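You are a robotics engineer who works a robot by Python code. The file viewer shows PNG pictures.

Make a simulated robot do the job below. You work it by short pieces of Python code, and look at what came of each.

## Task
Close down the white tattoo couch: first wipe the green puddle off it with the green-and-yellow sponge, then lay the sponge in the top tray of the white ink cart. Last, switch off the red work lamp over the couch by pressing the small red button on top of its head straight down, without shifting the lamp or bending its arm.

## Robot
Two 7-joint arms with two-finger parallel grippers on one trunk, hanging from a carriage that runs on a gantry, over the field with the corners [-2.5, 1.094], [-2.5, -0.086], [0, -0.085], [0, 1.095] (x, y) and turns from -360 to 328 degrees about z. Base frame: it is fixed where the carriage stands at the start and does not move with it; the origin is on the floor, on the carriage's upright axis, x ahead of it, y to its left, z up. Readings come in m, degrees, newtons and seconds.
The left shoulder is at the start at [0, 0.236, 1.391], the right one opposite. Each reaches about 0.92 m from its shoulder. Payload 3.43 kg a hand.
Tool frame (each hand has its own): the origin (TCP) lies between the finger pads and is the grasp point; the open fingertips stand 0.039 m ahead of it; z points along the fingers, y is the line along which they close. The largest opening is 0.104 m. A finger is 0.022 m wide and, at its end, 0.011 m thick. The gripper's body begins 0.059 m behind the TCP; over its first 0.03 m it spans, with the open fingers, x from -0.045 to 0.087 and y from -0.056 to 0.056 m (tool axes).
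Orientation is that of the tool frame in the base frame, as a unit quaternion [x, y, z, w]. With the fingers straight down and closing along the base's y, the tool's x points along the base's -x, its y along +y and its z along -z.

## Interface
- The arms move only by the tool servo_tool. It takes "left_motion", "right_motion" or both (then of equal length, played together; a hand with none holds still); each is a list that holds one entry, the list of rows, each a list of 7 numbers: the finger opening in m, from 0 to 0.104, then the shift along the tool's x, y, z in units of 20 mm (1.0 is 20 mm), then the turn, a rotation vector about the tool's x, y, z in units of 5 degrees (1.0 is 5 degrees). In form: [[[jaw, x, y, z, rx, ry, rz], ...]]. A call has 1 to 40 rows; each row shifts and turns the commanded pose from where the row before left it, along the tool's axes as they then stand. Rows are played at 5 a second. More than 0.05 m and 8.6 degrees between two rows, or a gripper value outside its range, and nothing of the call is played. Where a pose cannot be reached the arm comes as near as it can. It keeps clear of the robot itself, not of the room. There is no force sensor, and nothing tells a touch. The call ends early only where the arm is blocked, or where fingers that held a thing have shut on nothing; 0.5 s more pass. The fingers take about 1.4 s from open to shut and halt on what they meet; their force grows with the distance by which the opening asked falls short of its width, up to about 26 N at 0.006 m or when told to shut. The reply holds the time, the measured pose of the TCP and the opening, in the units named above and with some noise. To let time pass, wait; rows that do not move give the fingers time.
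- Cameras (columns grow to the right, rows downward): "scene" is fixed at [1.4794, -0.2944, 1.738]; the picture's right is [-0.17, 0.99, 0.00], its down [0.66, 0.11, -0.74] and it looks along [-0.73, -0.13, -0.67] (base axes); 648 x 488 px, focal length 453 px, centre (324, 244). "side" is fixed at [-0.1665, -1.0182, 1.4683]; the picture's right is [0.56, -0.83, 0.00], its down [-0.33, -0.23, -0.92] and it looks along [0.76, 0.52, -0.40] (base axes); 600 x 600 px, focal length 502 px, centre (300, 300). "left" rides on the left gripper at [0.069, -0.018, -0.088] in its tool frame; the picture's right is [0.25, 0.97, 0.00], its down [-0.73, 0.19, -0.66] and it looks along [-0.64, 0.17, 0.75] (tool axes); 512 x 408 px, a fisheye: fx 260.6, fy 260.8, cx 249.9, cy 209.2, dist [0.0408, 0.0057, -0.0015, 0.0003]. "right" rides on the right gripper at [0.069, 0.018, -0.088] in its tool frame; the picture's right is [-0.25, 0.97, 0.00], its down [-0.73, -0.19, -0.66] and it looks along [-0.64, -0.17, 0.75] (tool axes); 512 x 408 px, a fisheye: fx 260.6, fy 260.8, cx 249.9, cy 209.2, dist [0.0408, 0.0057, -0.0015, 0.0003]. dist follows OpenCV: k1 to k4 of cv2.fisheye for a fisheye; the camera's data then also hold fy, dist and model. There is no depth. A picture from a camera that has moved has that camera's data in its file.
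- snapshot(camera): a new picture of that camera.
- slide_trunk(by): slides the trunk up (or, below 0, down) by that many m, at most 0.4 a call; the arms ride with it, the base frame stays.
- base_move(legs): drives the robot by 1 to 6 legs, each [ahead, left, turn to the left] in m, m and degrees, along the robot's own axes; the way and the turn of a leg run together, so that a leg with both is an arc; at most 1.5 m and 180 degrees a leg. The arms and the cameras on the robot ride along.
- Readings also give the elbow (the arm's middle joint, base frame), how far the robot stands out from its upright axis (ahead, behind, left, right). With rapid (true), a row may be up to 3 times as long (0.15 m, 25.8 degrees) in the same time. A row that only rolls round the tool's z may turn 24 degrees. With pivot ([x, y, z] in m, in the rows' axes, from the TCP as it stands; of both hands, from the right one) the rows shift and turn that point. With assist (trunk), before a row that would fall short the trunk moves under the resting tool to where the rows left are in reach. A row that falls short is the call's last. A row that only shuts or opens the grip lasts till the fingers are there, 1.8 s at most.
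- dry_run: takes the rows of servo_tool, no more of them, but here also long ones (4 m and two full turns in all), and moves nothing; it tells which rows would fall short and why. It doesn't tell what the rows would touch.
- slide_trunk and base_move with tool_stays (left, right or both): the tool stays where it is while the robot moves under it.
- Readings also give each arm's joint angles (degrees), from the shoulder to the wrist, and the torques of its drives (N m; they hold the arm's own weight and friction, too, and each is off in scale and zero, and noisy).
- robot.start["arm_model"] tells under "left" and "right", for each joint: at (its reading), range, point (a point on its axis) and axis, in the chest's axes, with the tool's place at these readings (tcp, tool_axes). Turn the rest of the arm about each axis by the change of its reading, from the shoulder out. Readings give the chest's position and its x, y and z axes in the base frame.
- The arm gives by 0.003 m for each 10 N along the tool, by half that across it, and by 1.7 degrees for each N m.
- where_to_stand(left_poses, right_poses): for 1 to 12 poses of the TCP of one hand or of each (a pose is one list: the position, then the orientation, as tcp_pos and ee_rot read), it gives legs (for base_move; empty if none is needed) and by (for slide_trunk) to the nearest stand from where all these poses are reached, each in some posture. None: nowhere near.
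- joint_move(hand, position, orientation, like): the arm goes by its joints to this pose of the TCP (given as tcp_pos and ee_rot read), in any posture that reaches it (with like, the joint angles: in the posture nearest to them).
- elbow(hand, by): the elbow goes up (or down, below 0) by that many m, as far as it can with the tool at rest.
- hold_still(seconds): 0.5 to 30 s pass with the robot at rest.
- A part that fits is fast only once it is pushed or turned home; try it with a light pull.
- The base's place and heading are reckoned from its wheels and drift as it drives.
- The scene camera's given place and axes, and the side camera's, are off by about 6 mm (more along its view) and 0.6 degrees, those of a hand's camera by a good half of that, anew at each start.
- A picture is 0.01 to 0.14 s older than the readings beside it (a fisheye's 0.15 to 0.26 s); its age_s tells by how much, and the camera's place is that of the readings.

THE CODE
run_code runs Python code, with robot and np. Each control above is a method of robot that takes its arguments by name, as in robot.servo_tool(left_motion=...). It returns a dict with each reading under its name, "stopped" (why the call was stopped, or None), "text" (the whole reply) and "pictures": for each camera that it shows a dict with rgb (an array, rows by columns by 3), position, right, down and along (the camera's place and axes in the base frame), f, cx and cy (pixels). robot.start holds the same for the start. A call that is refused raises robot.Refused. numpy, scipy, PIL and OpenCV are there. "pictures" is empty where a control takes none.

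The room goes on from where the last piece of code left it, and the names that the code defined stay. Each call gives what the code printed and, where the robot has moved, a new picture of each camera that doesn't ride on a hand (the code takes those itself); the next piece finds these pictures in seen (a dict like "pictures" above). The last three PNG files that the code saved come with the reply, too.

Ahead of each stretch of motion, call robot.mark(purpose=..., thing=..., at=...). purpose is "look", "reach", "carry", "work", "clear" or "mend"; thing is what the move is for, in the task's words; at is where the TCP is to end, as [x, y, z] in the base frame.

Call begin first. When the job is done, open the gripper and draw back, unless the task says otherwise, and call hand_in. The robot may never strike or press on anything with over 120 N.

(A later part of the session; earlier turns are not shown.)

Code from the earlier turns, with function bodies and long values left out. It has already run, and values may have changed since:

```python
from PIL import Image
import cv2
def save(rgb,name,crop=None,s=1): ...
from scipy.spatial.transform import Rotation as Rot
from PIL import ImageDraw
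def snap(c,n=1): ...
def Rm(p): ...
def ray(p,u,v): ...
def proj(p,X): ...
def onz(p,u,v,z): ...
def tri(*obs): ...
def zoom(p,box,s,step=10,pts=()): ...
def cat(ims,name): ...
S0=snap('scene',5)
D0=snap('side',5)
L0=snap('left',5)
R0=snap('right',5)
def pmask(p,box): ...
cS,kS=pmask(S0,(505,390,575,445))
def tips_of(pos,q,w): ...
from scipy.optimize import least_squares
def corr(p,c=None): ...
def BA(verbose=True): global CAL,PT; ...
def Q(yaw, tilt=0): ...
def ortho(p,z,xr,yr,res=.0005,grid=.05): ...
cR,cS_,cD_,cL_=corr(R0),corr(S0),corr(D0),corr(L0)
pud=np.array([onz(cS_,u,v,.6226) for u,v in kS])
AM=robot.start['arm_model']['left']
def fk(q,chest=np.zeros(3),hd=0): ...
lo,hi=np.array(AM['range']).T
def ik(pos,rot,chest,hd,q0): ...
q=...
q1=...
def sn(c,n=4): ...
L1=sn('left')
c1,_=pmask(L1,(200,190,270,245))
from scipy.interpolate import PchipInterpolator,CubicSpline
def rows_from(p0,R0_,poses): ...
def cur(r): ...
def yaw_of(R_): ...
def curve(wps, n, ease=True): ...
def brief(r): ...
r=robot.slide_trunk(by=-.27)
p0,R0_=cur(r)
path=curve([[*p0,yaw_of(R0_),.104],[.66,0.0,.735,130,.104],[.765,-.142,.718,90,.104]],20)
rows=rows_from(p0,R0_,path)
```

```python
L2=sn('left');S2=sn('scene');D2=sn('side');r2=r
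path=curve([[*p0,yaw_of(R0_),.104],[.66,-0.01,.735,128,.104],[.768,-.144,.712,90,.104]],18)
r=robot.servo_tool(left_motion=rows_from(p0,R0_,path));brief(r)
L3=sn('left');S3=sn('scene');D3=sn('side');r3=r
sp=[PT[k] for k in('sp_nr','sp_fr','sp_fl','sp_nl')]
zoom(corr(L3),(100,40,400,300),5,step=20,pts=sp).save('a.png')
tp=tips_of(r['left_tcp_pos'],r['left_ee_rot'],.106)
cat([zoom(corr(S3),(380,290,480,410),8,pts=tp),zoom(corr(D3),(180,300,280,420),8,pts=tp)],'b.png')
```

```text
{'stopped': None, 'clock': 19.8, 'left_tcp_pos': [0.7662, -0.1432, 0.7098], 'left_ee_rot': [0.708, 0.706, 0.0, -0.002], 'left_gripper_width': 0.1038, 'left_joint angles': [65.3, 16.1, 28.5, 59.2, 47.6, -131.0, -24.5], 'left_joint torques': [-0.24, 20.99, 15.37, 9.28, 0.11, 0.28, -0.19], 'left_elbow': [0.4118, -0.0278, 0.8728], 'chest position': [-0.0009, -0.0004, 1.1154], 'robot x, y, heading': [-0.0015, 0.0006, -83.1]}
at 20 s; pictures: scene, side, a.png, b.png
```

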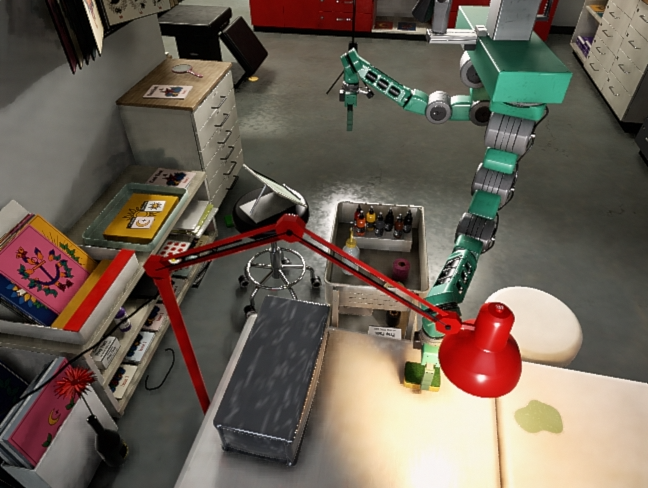

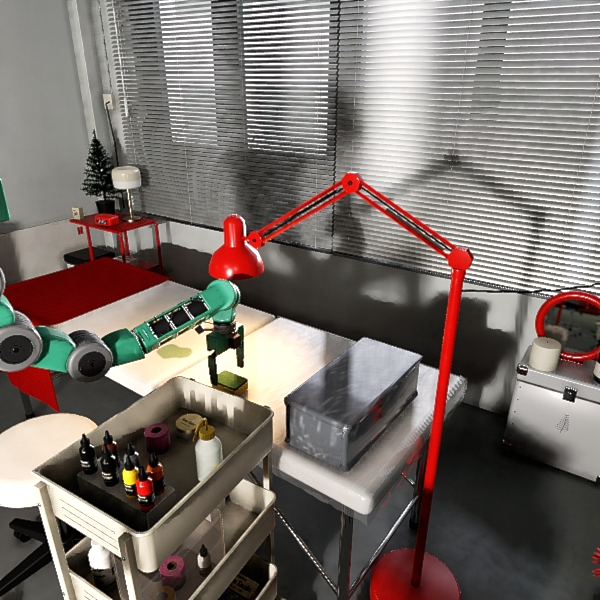

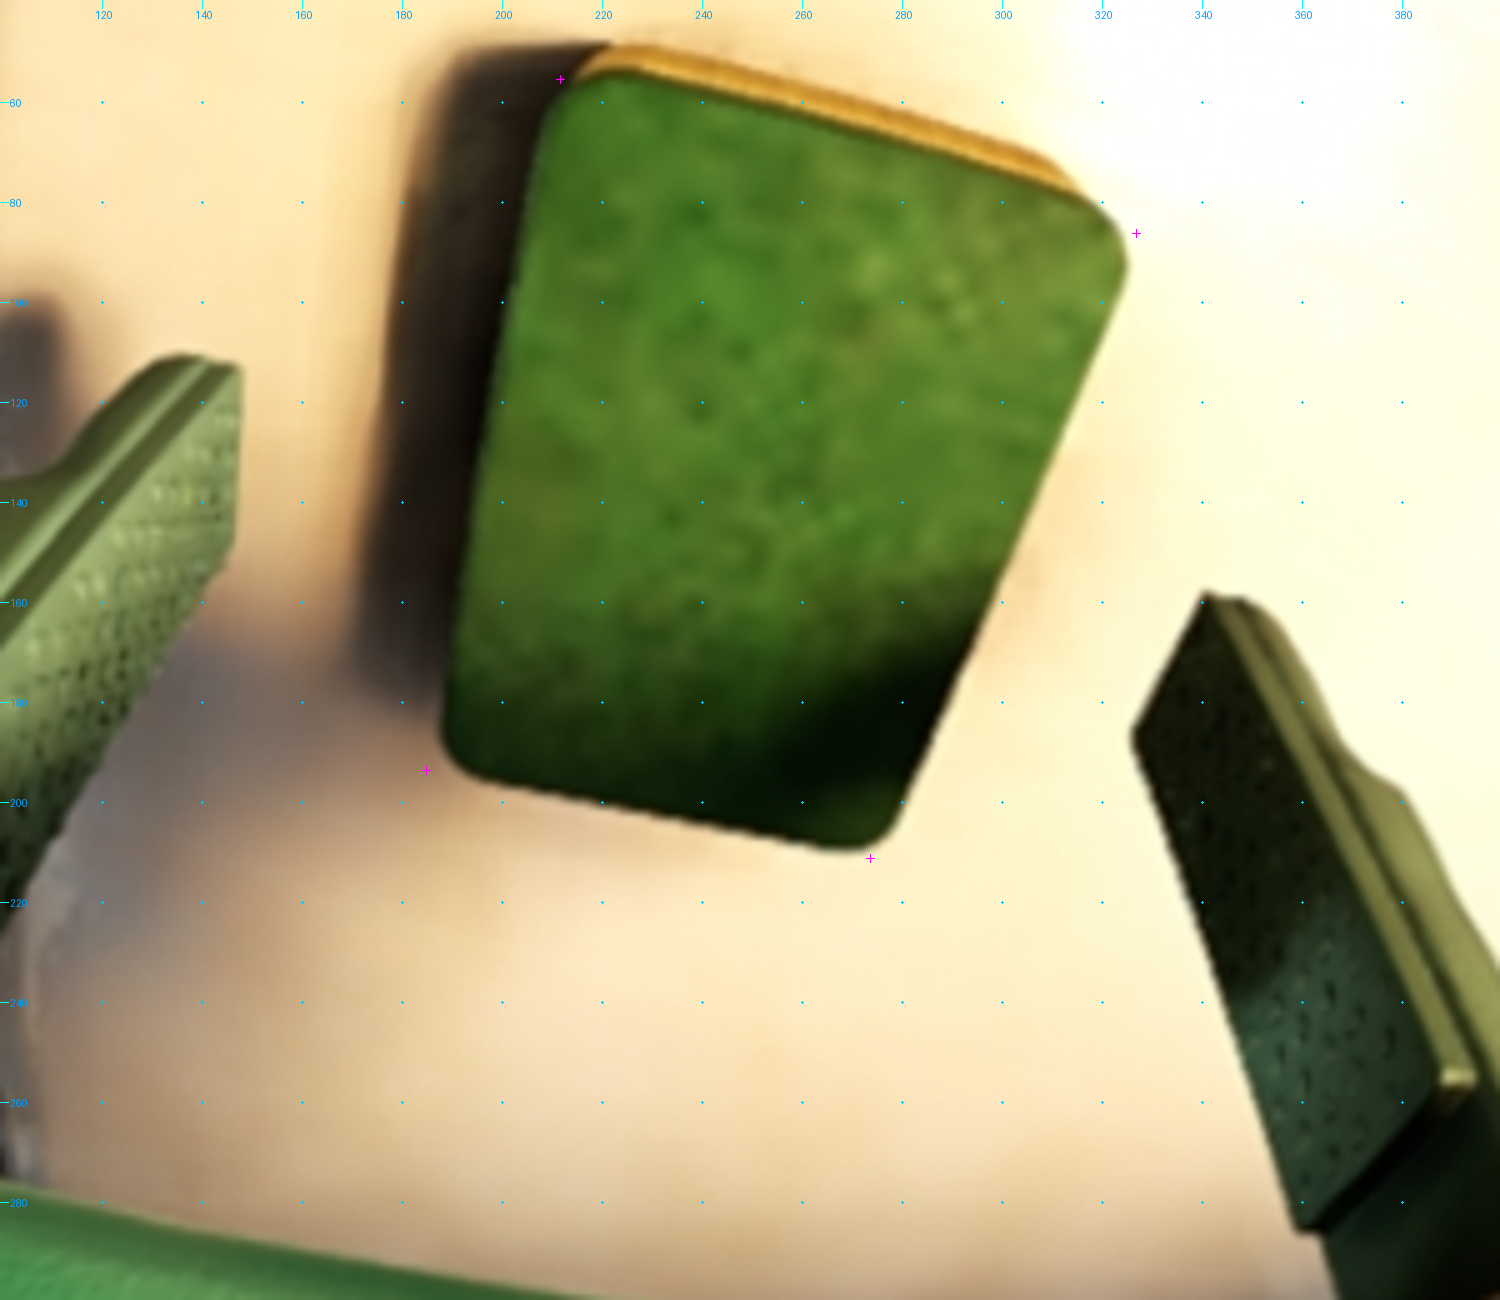

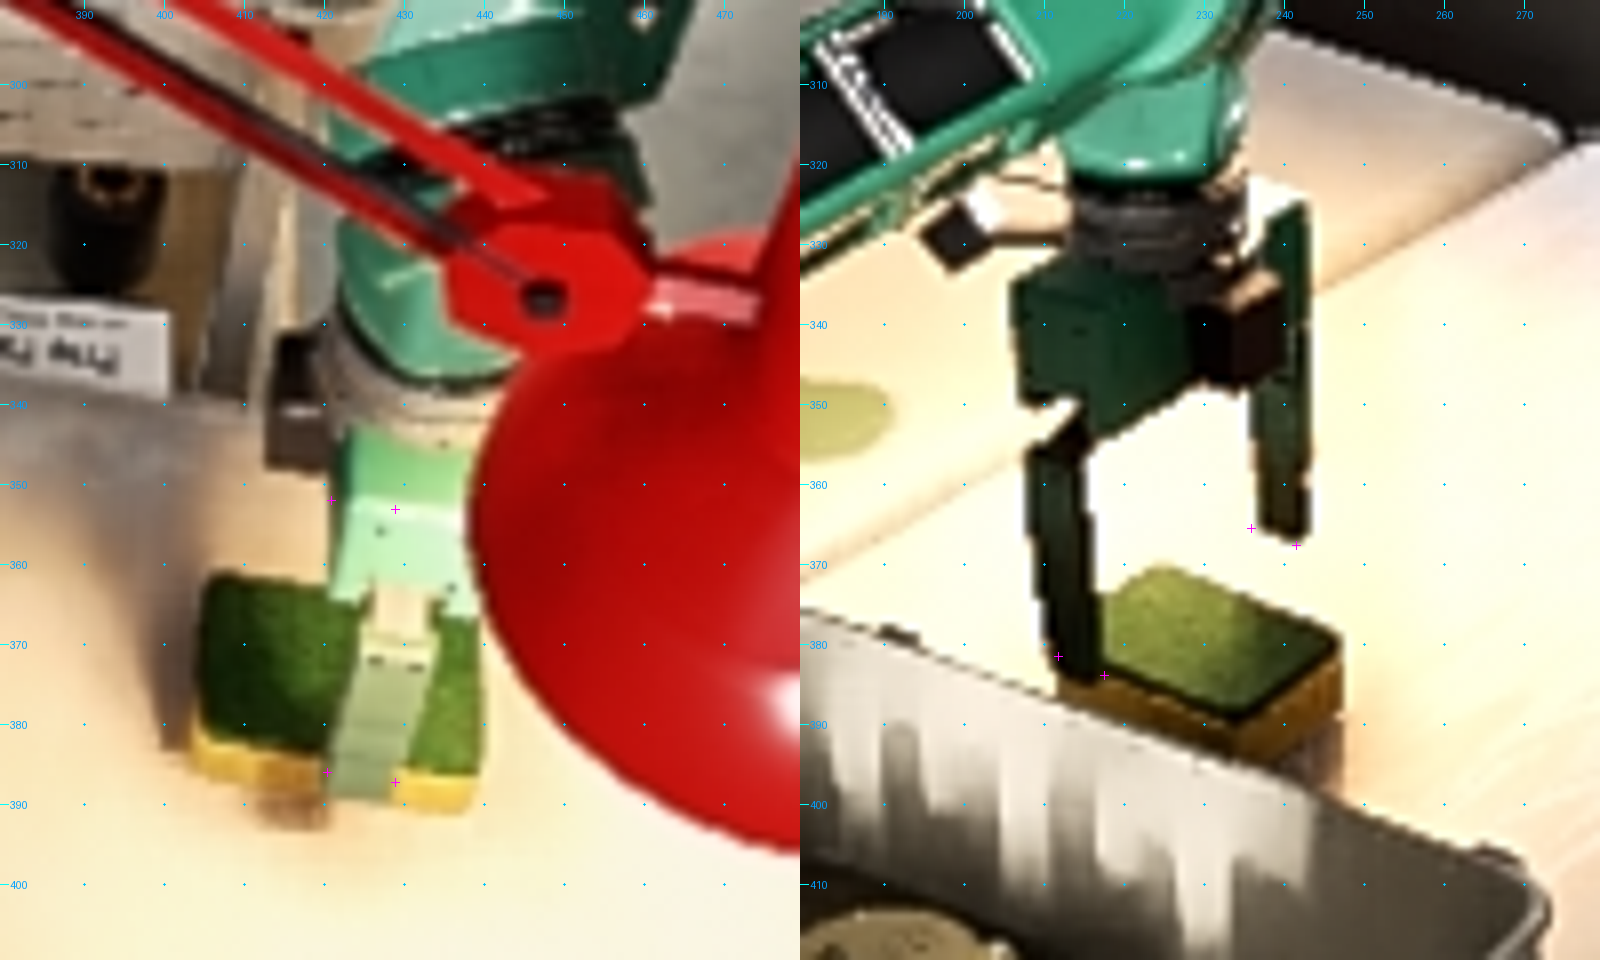

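```python
p0,R0_=cur(r)
robot.mark(purpose='reach',thing='green-and-yellow sponge',at=[0.769,-0.147,0.672])
path=curve([[*p0,yaw_of(R0_),.104],[.769,-.147,.672,89.3,.084]],5)
path.append((path[-1][0],path[-1][1],0.0))
r=robot.servo_tool(left_motion=rows_from(p0,R0_,path));brief(r)
L4=sn('left');S4=sn('scene');D4=sn('side');r4=r
zoom(corr(L4),(60,0,460,320),3,step=20,pts=sp).save('a.png')
cat([zoom(corr(S4),(380,310,480,410),7),zoom(corr(D4),(180,320,280,420),7)],'b.png')
```

```text
{'stopped': None, 'clock': 24.5, 'left_tcp_pos': [0.7714, -0.1496, 0.6721], 'left_ee_rot': [0.712, 0.703, -0.001, 0.002], 'left_gripper_width': 0.0192, 'left_joint angles': [65.0, 18.2, 23.8, 56.6, 42.5, -122.2, -30.3], 'left_joint torques': [-0.23, 20.68, 14.06, 8.09, 0.26, 0.17, -0.15], 'left_elbow': [0.4133, -0.0307, 0.8666], 'chest position': [-0.0006, -0.0004, 1.1154], 'robot x, y, heading': [-0.0015, 0.0006, -83.1]}
at 25 s; pictures: scene, side, a.png, b.png
```

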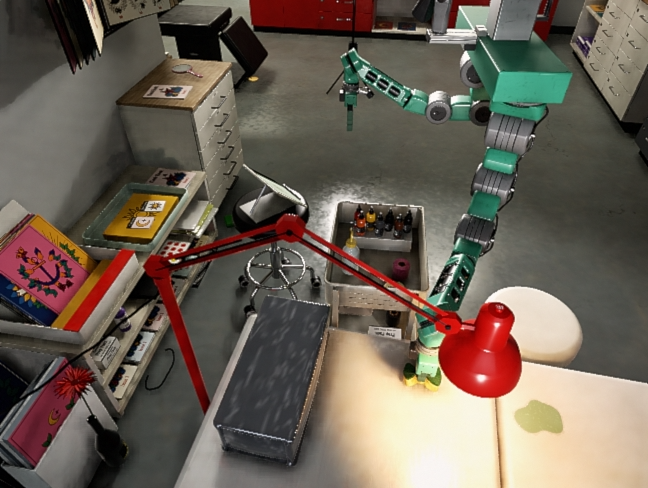

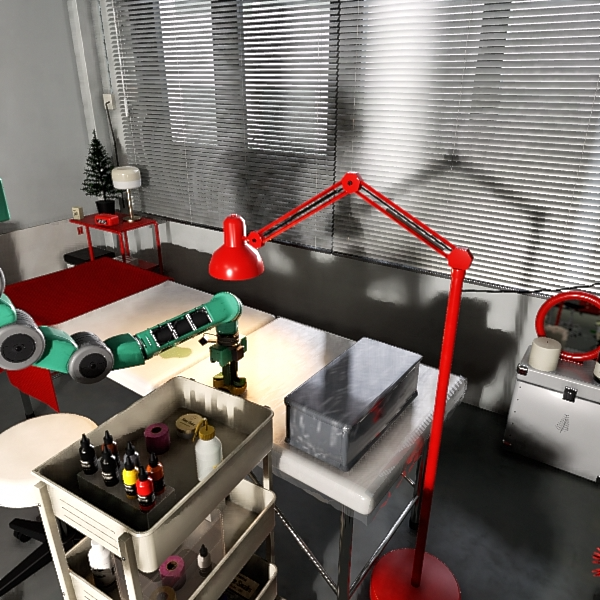

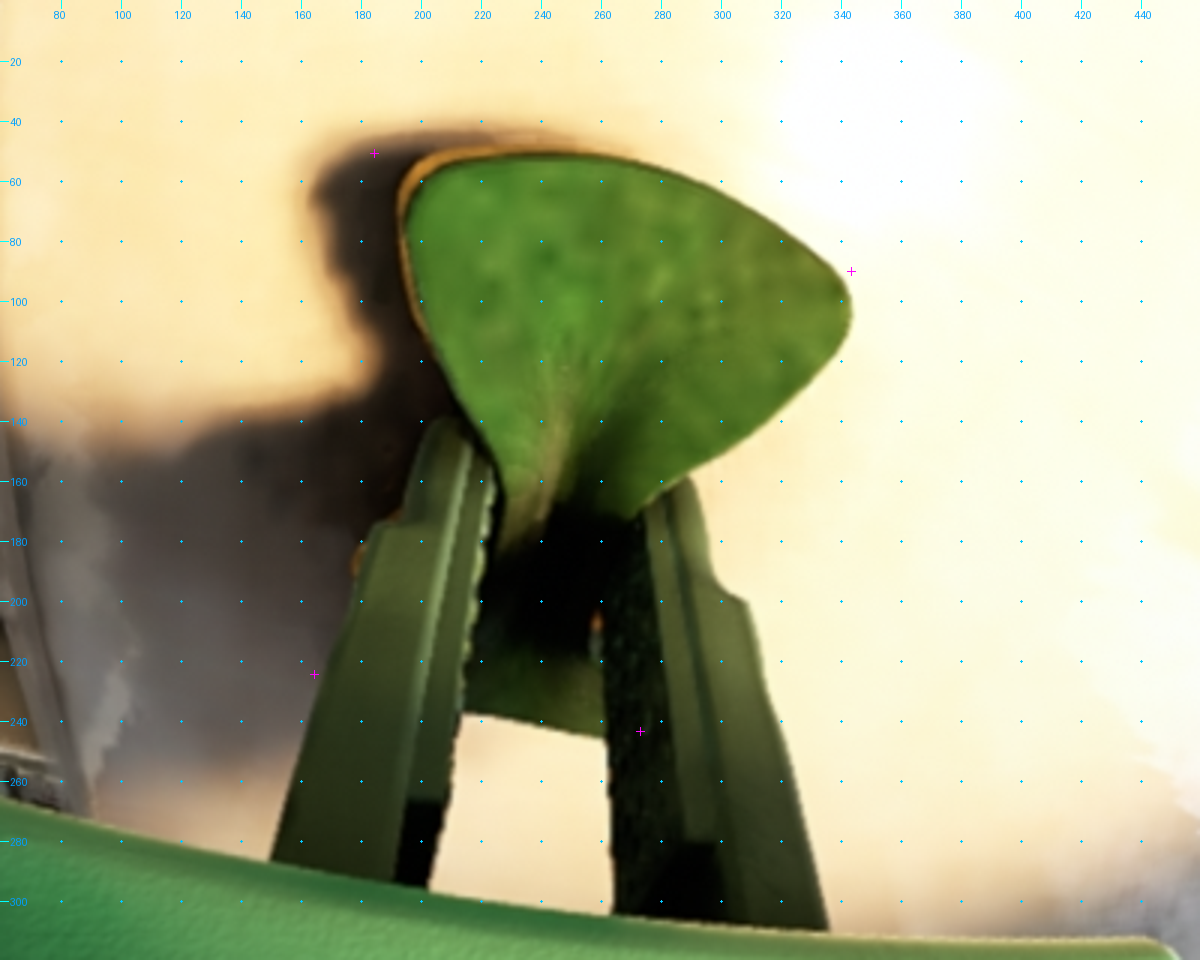

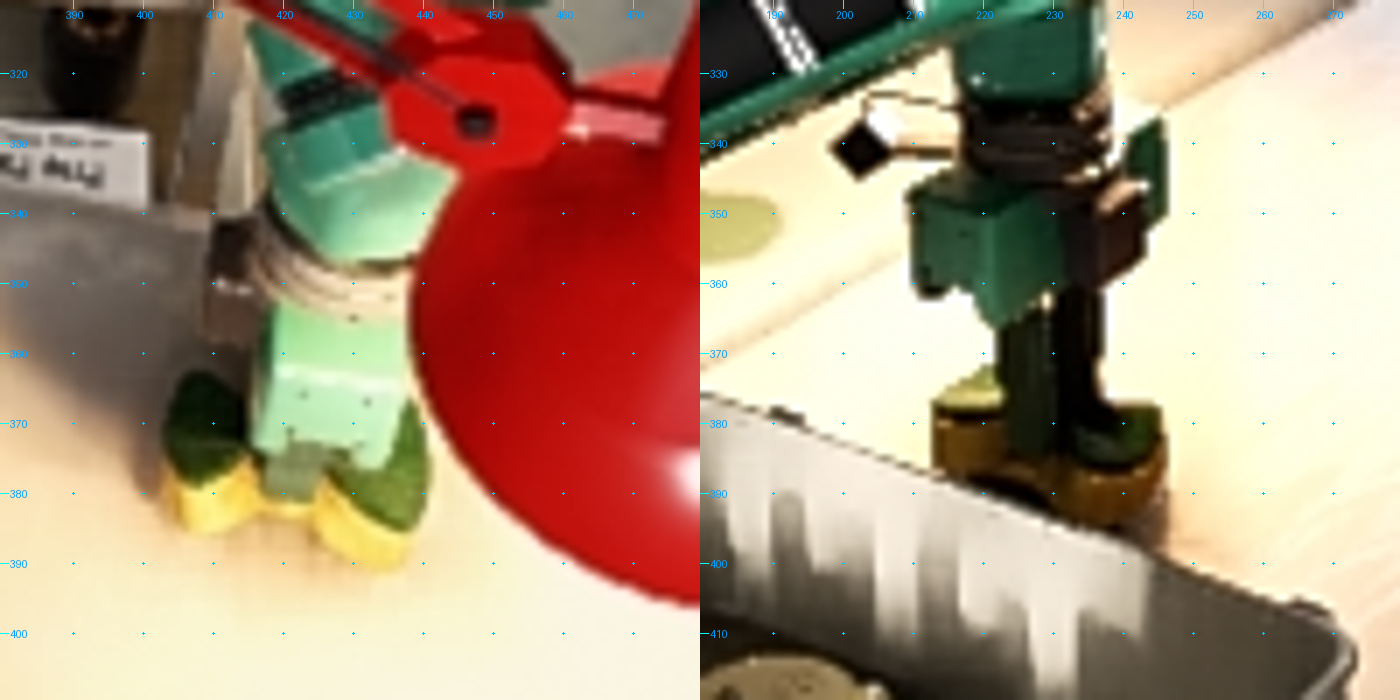

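```python
p0,R0_=cur(r);J=.038
path=curve([[*p0,yaw_of(R0_),J],[.765,-.14,.692,90,J],[.745,-.06,.698,90,J],[.765,.05,.698,90,J],[.797,.098,.688,90,J],[.80,.103,.668,90,J]],16)
def line(a,b,n,yaw=90,j=None): return curve([[*a,yaw,J if j is None else j],[*b,yaw,J if j is None else j]],n)
stroke=line([.80,.103,.668],[.80,.205,.668],8)
rest=line([.80,.205,.668],[.86,.205,.668],4)
print(robot.dry_run(left_motion=rows_from(p0,R0_,path+stroke+rest))['text'])
robot.mark(purpose='carry',thing='green-and-yellow sponge',at=[.80,.103,.668])
r=robot.servo_tool(left_motion=rows_from(p0,R0_,path));brief(r)
L5=sn('left',2)
if r['stopped'] is None:
    robot.mark(purpose='work',thing='green puddle',at=[.80,.205,.668])
    r=robot.servo_tool(left_motion=rows_from(path[-1][0],path[-1][1],stroke));brief(r)
L6=sn('left');S6=sn('scene');D6=sn('side');r6=r
save(np.hstack([L5['rgb'],L6['rgb']]),'a.png',s=1.7)
cat([zoom(corr(S6),(490,350,620,460),7),zoom(corr(D6),(110,280,220,380),7)],'b.png')
```

```text
every row is in reach
{'stopped': None, 'clock': 28.2, 'left_tcp_pos': [0.7974, 0.1043, 0.6698], 'left_ee_rot': [0.708, 0.706, 0.002, 0.001], 'left_gripper_width': 0.0388, 'left_joint angles': [90.8, 19.1, 23.1, 56.0, 41.7, -121.4, -56.0], 'left_joint torques': [0.0, 19.51, 12.53, 7.44, 0.08, 0.39, -0.2], 'left_elbow': [0.4226, 0.0523, 0.8687], 'chest position': [-0.0005, -0.0004, 1.1155], 'robot x, y, heading': [-0.0015, 0.0006, -83.1]}
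{'stopped': None, 'clock': 30.3, 'left_tcp_pos': [0.7977, 0.2035, 0.6714], 'left_ee_rot': [0.707, 0.707, 0.0, 0.002], 'left_gripper_width': 0.0388, 'left_joint angles': [100.6, 25.3, 20.1, 50.7, 40.0, -118.3, -67.6], 'left_joint torques': [1.05, 21.48, 13.65, 8.15, -0.32, 0.1, -0.21], 'left_elbow': [0.4334, 0.0895, 0.8784], 'chest position': [-0.0005, -0.0007, 1.1154], 'robot x, y, heading': [-0.0015, 0.0006, -83.1]}
at 31 s; pictures: scene, side, a.png, b.png
```

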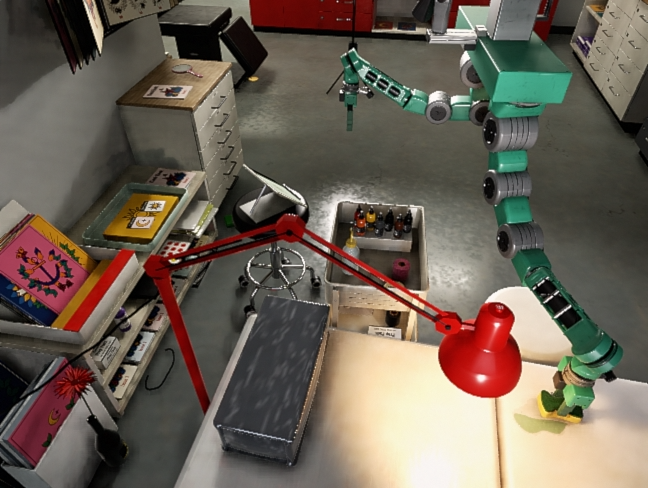

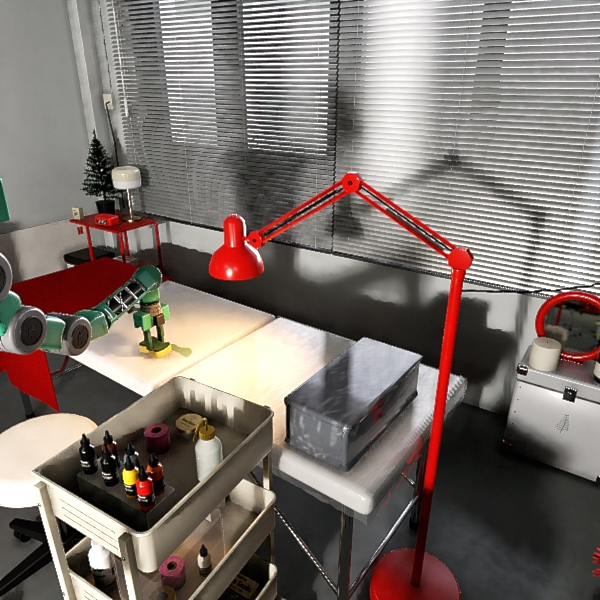

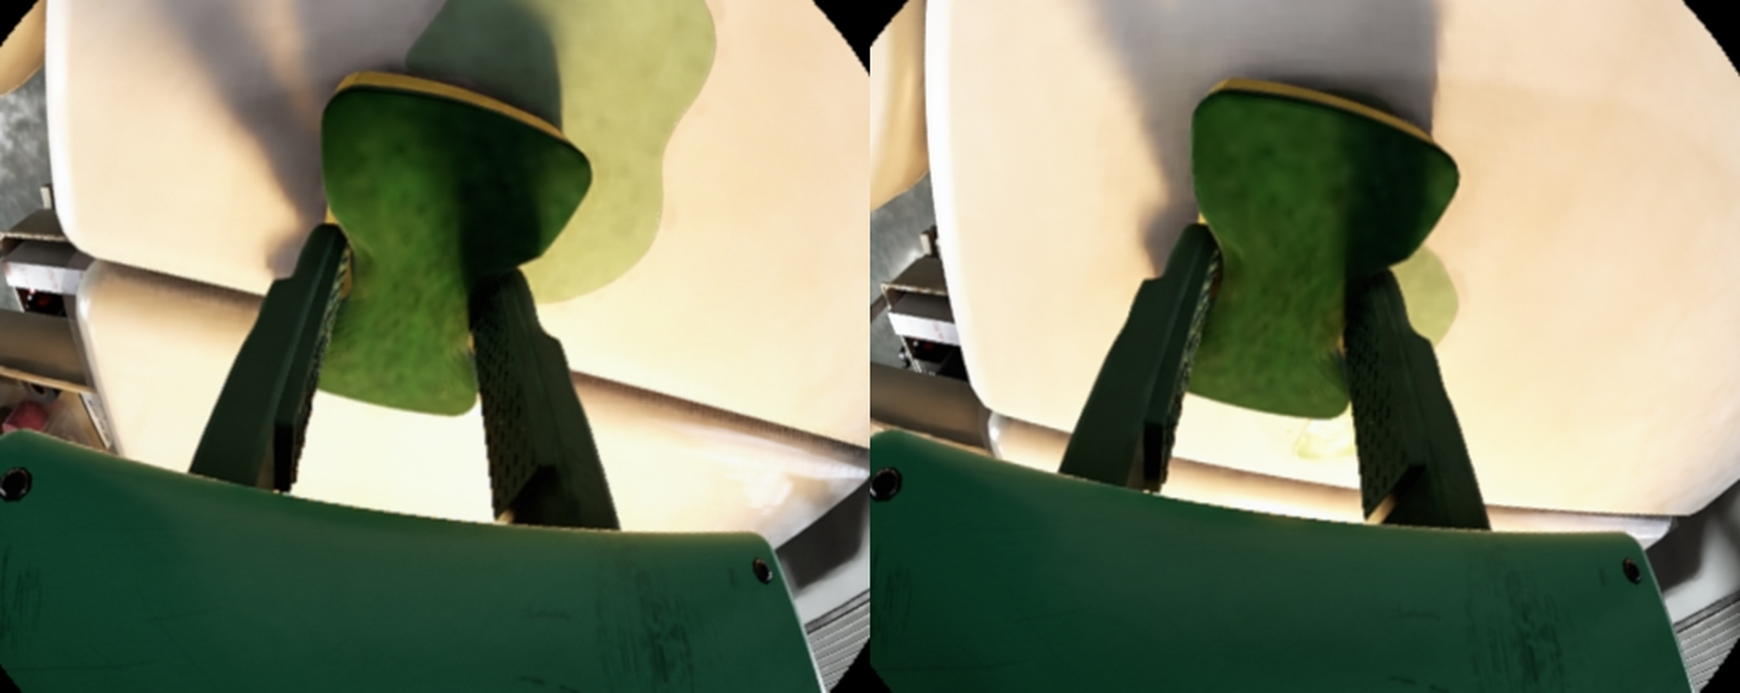

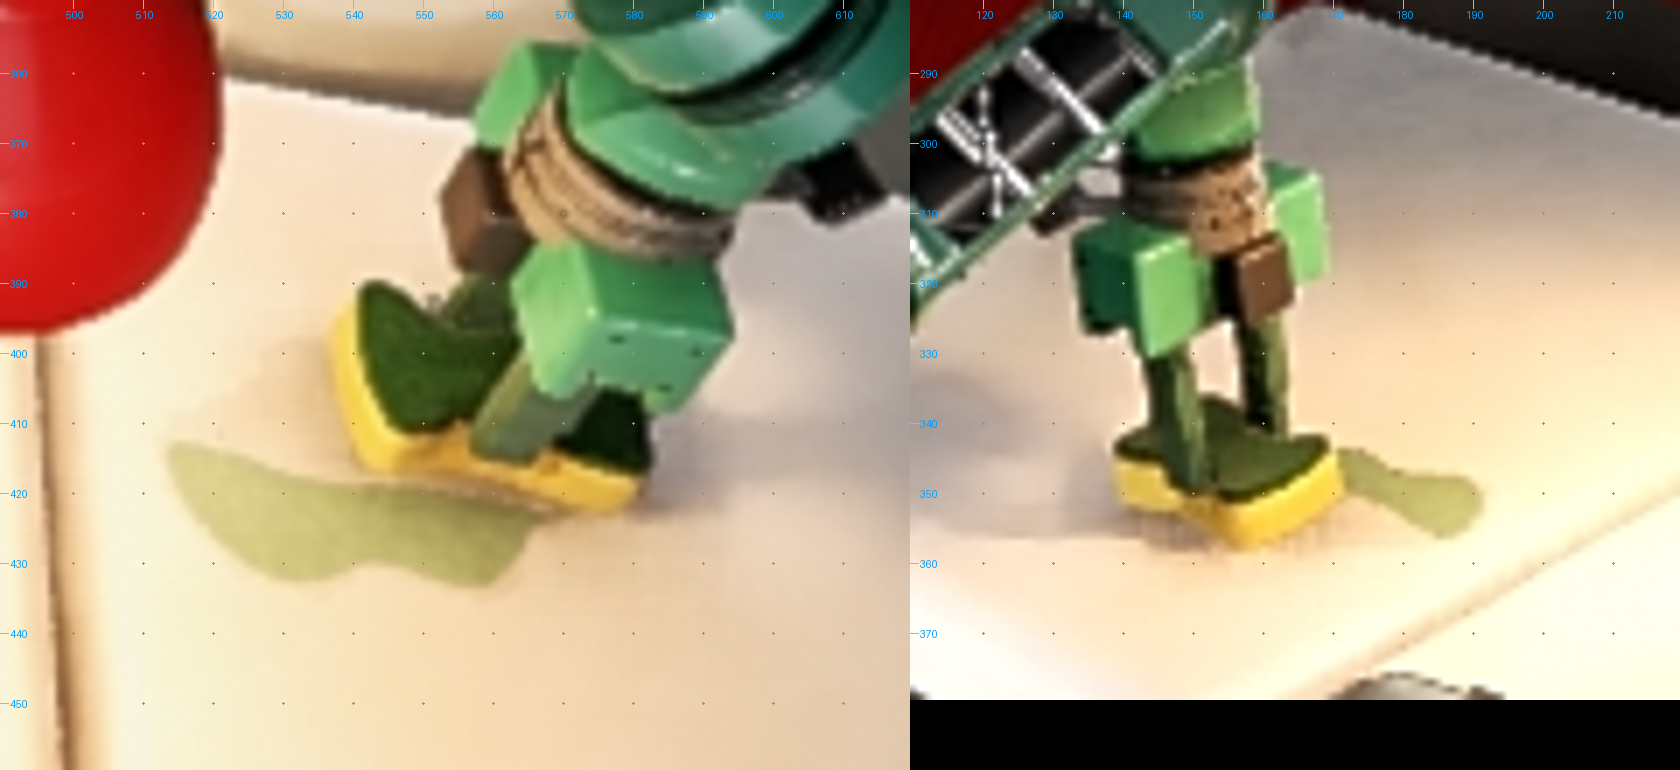

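```python
g=dict(corr(L6));g['rgb']=(255*(L6['rgb']/255.)**.6).astype(np.uint8)
zoom(g,(160,0,400,220),5,step=20).save('a.png')
cat([ortho(S6,.623,(.70,.95),(.0,.35),res=.0004),ortho(L6,.623,(.70,.95),(.0,.35),res=.0004)],'b.png')
```

```text
at 31 s; pictures: a.png, b.png
```

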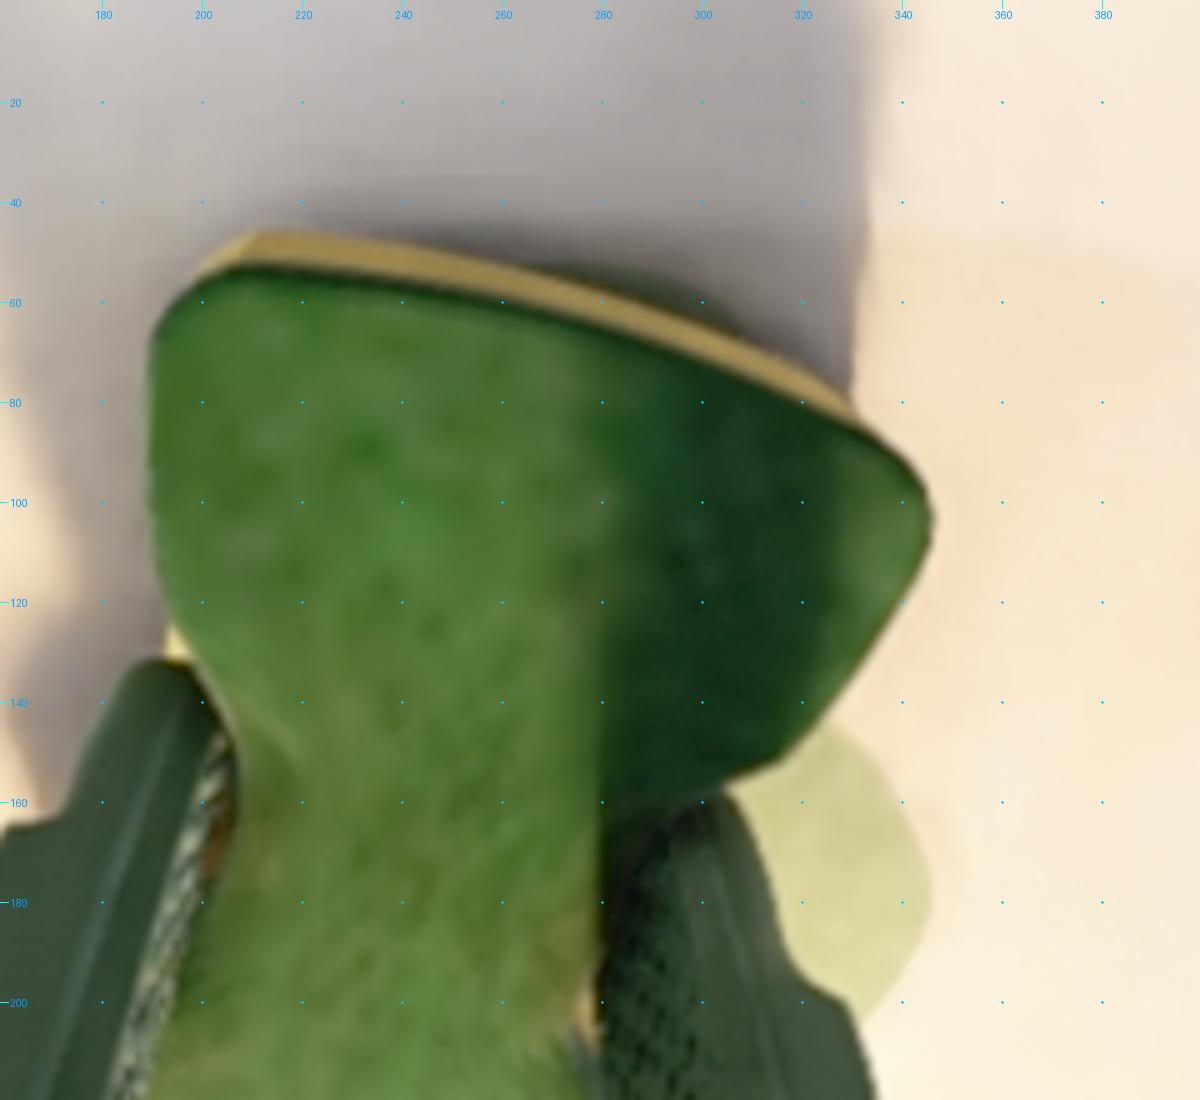

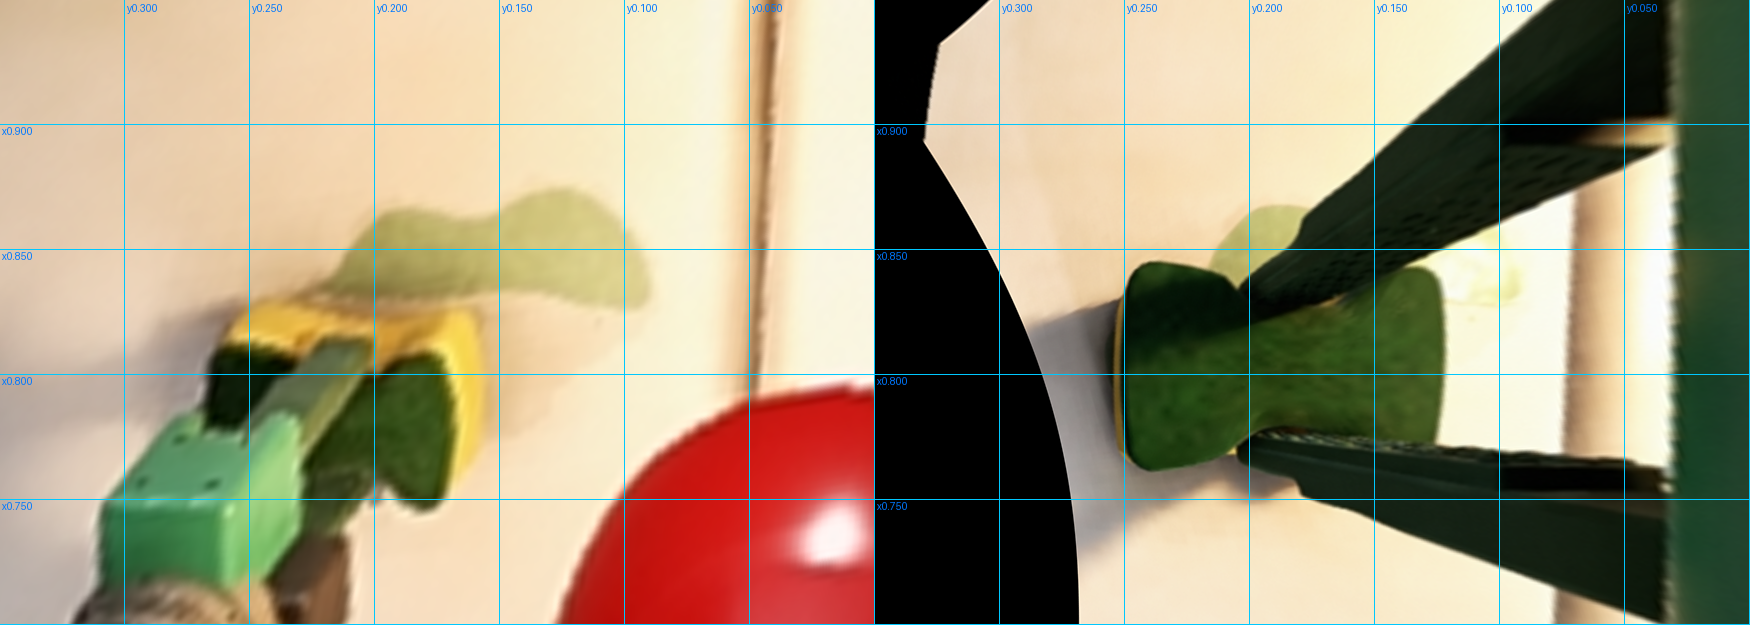

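```python
Z=.668
wp=[[.80,.205],[.81,.228],[.835,.235],[.856,.215],[.858,.17],[.858,.128]]
path=curve([[x,y,Z,90,J] for x,y in wp],24)
rows=rows_from([.80,.205,Z],Q(90),path)
t=robot.dry_run(left_motion=rows)['text'];print(t)
if 'every row' in t:
    robot.mark(purpose='work',thing='green puddle',at=[.858,.128,Z])
    r=robot.servo_tool(left_motion=rows);brief(r)
    L7=sn('left');S7=sn('scene');D7=sn('side');r7=r
    cat([Image.fromarray(L7['rgb']).resize((1024,816)),zoom(corr(D7),(120,280,230,380),7)],'a.png')
    cat([ortho(S7,.623,(.70,.95),(.0,.35),res=.0004),ortho(L7,.623,(.70,.95),(.0,.35),res=.0004)],'b.png')
```

```text
every row is in reach
{'stopped': None, 'clock': 35.9, 'left_tcp_pos': [0.8559, 0.1288, 0.6714], 'left_ee_rot': [0.707, 0.708, 0.002, 0.0], 'left_gripper_width': 0.0388, 'left_joint angles': [92.3, 38.4, 14.3, 37.7, 35.3, -109.8, -63.7], 'left_joint torques': [-1.63, 23.88, 13.59, 7.66, 0.5, 0.45, -0.12], 'left_elbow': [0.4819, 0.0652, 0.9203], 'chest position': [-0.0004, 0.0, 1.1154], 'robot x, y, heading': [-0.0015, 0.0006, -83.1]}
at 37 s; pictures: scene, side, a.png, b.png
```

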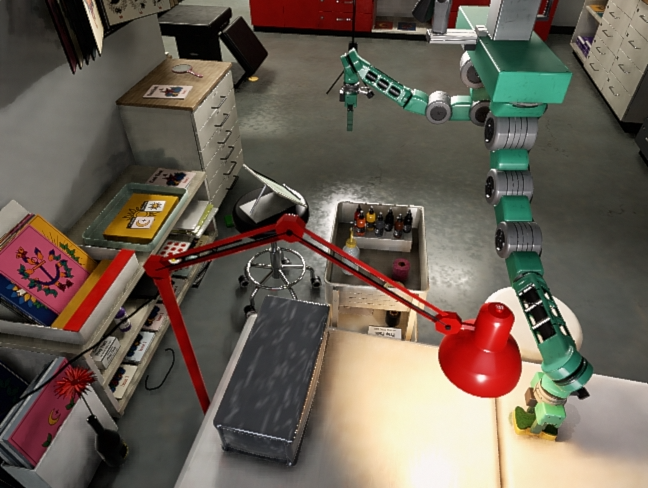

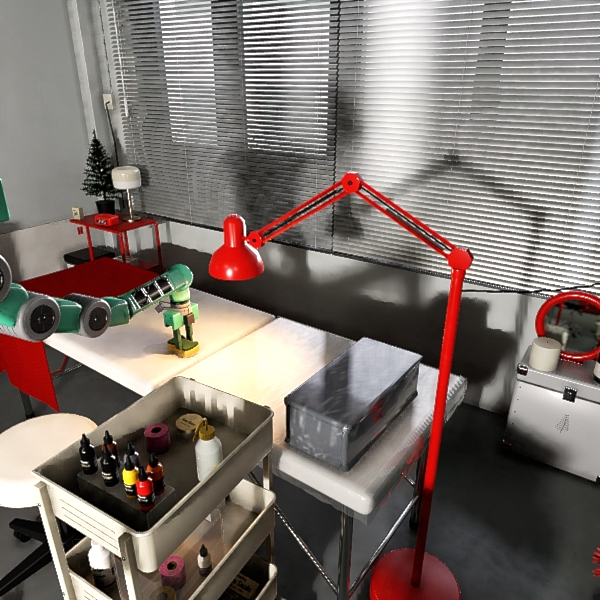

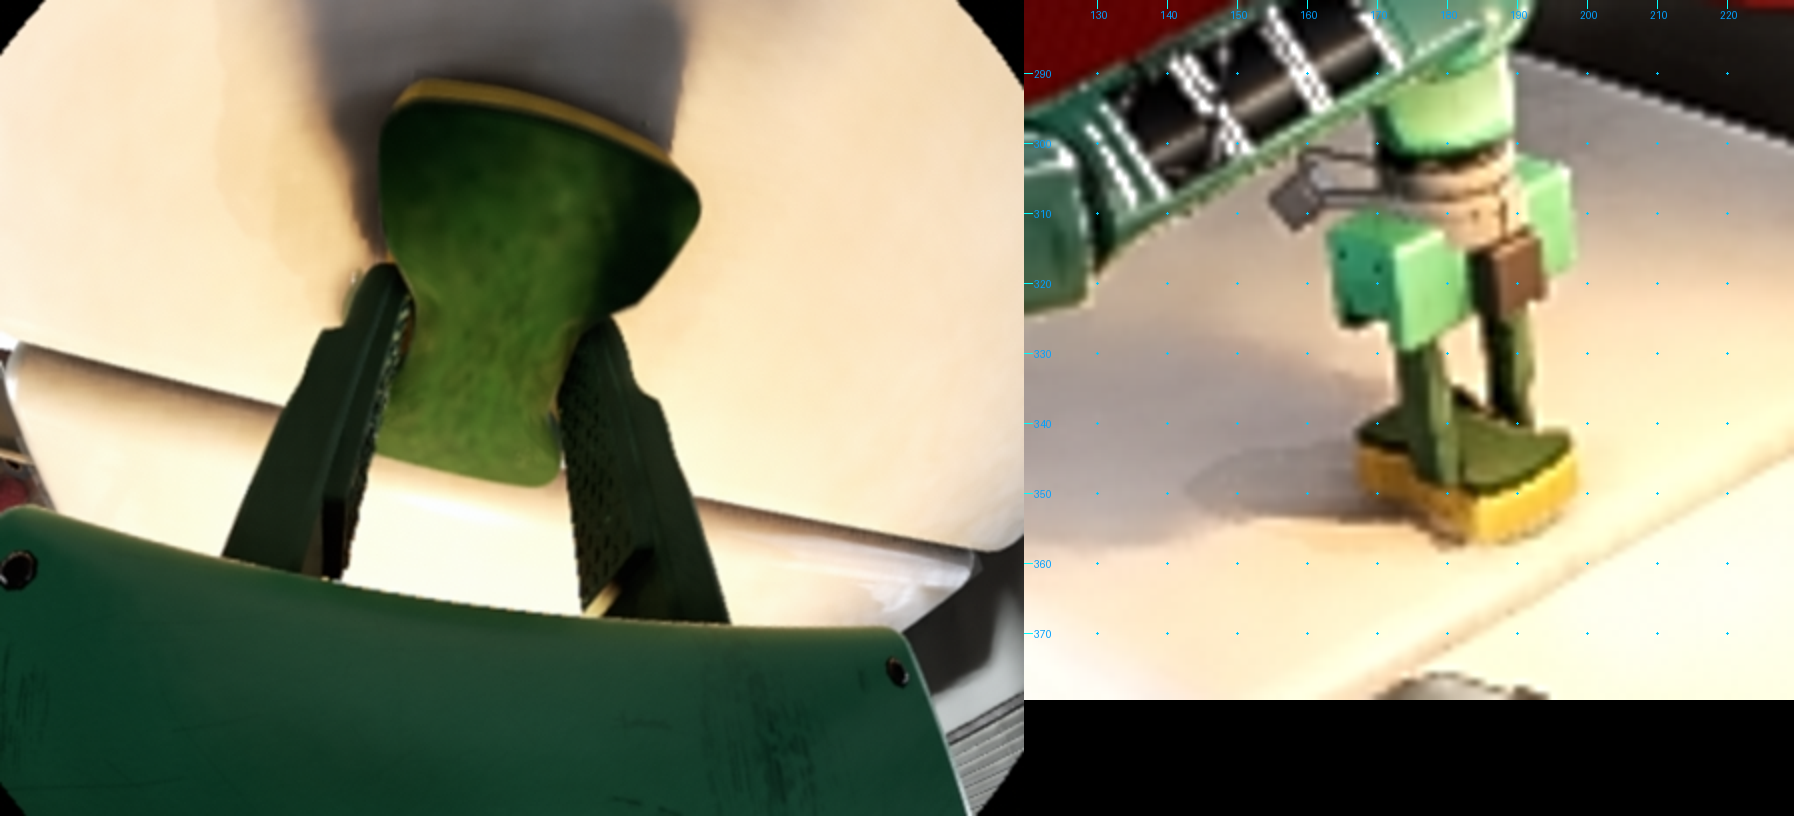

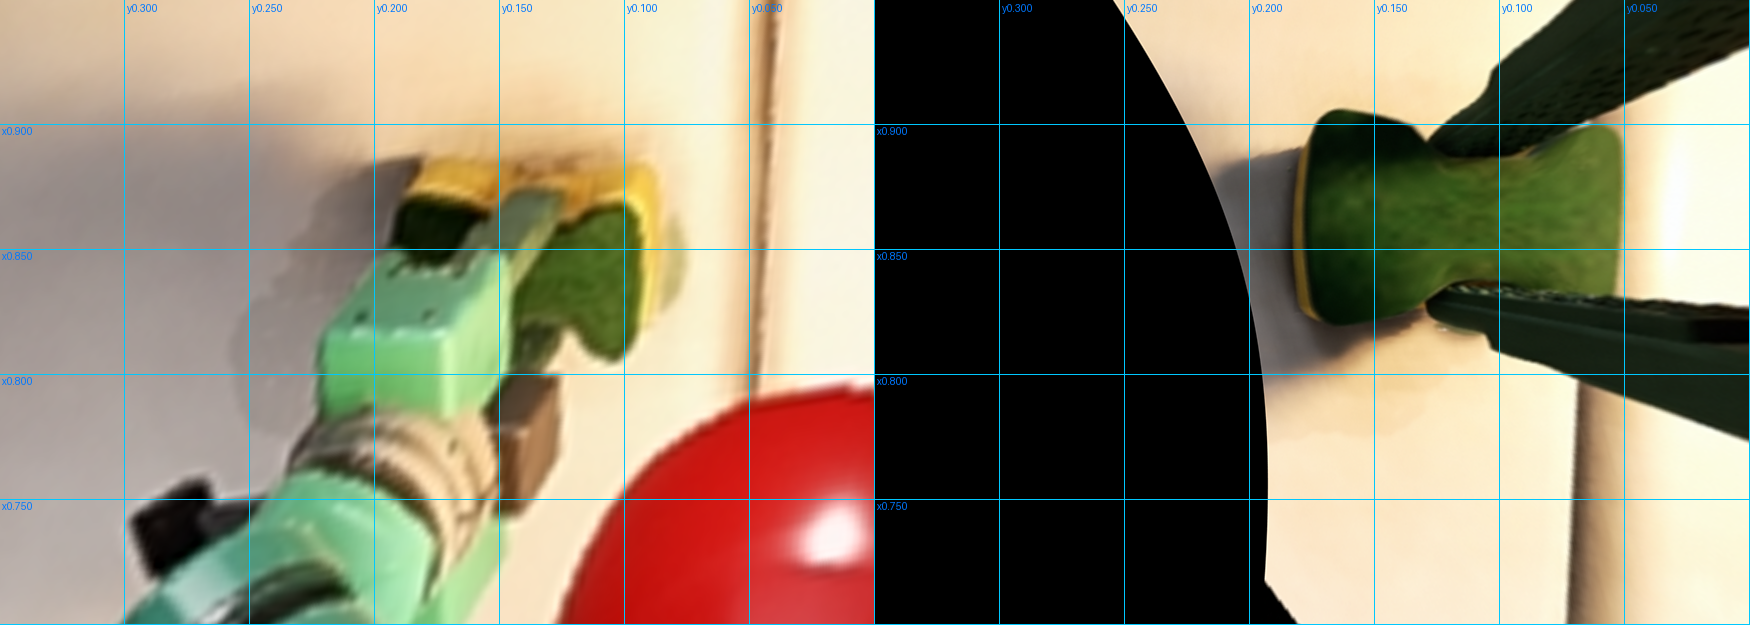

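```python
wp=[[.858,.128],[.853,.111],[.838,.104],[.81,.104],[.785,.106]]
path=curve([[x,y,Z,90,J] for x,y in wp],14)
robot.mark(purpose='work',thing='green puddle',at=[.785,.106,Z])
r=robot.servo_tool(left_motion=rows_from([.858,.128,Z],Q(90),path));brief(r)
L8=sn('left');S8=sn('scene');D8=sn('side');r8=r
cat([Image.fromarray(L8['rgb']).resize((1024,816)),zoom(corr(D8),(120,280,230,380),7)],'a.png')
cat([ortho(S8,.623,(.70,.95),(.0,.35),res=.0004),ortho(L8,.623,(.70,.95),(.0,.35),res=.0004)],'b.png')
```

```text
{'stopped': None, 'clock': 39.9, 'left_tcp_pos': [0.7851, 0.1069, 0.6704], 'left_ee_rot': [0.707, 0.707, 0.002, 0.002], 'left_gripper_width': 0.0388, 'left_joint angles': [91.4, 14.3, 27.9, 56.5, 42.0, -121.9, -56.3], 'left_joint torques': [0.45, 17.67, 12.81, 7.64, 0.05, -0.29, -0.23], 'left_elbow': [0.4064, 0.0522, 0.8623], 'chest position': [0.0012, -0.0012, 1.1149], 'robot x, y, heading': [-0.0015, 0.0006, -83.1]}
at 40 s; pictures: scene, side, a.png, b.png
```

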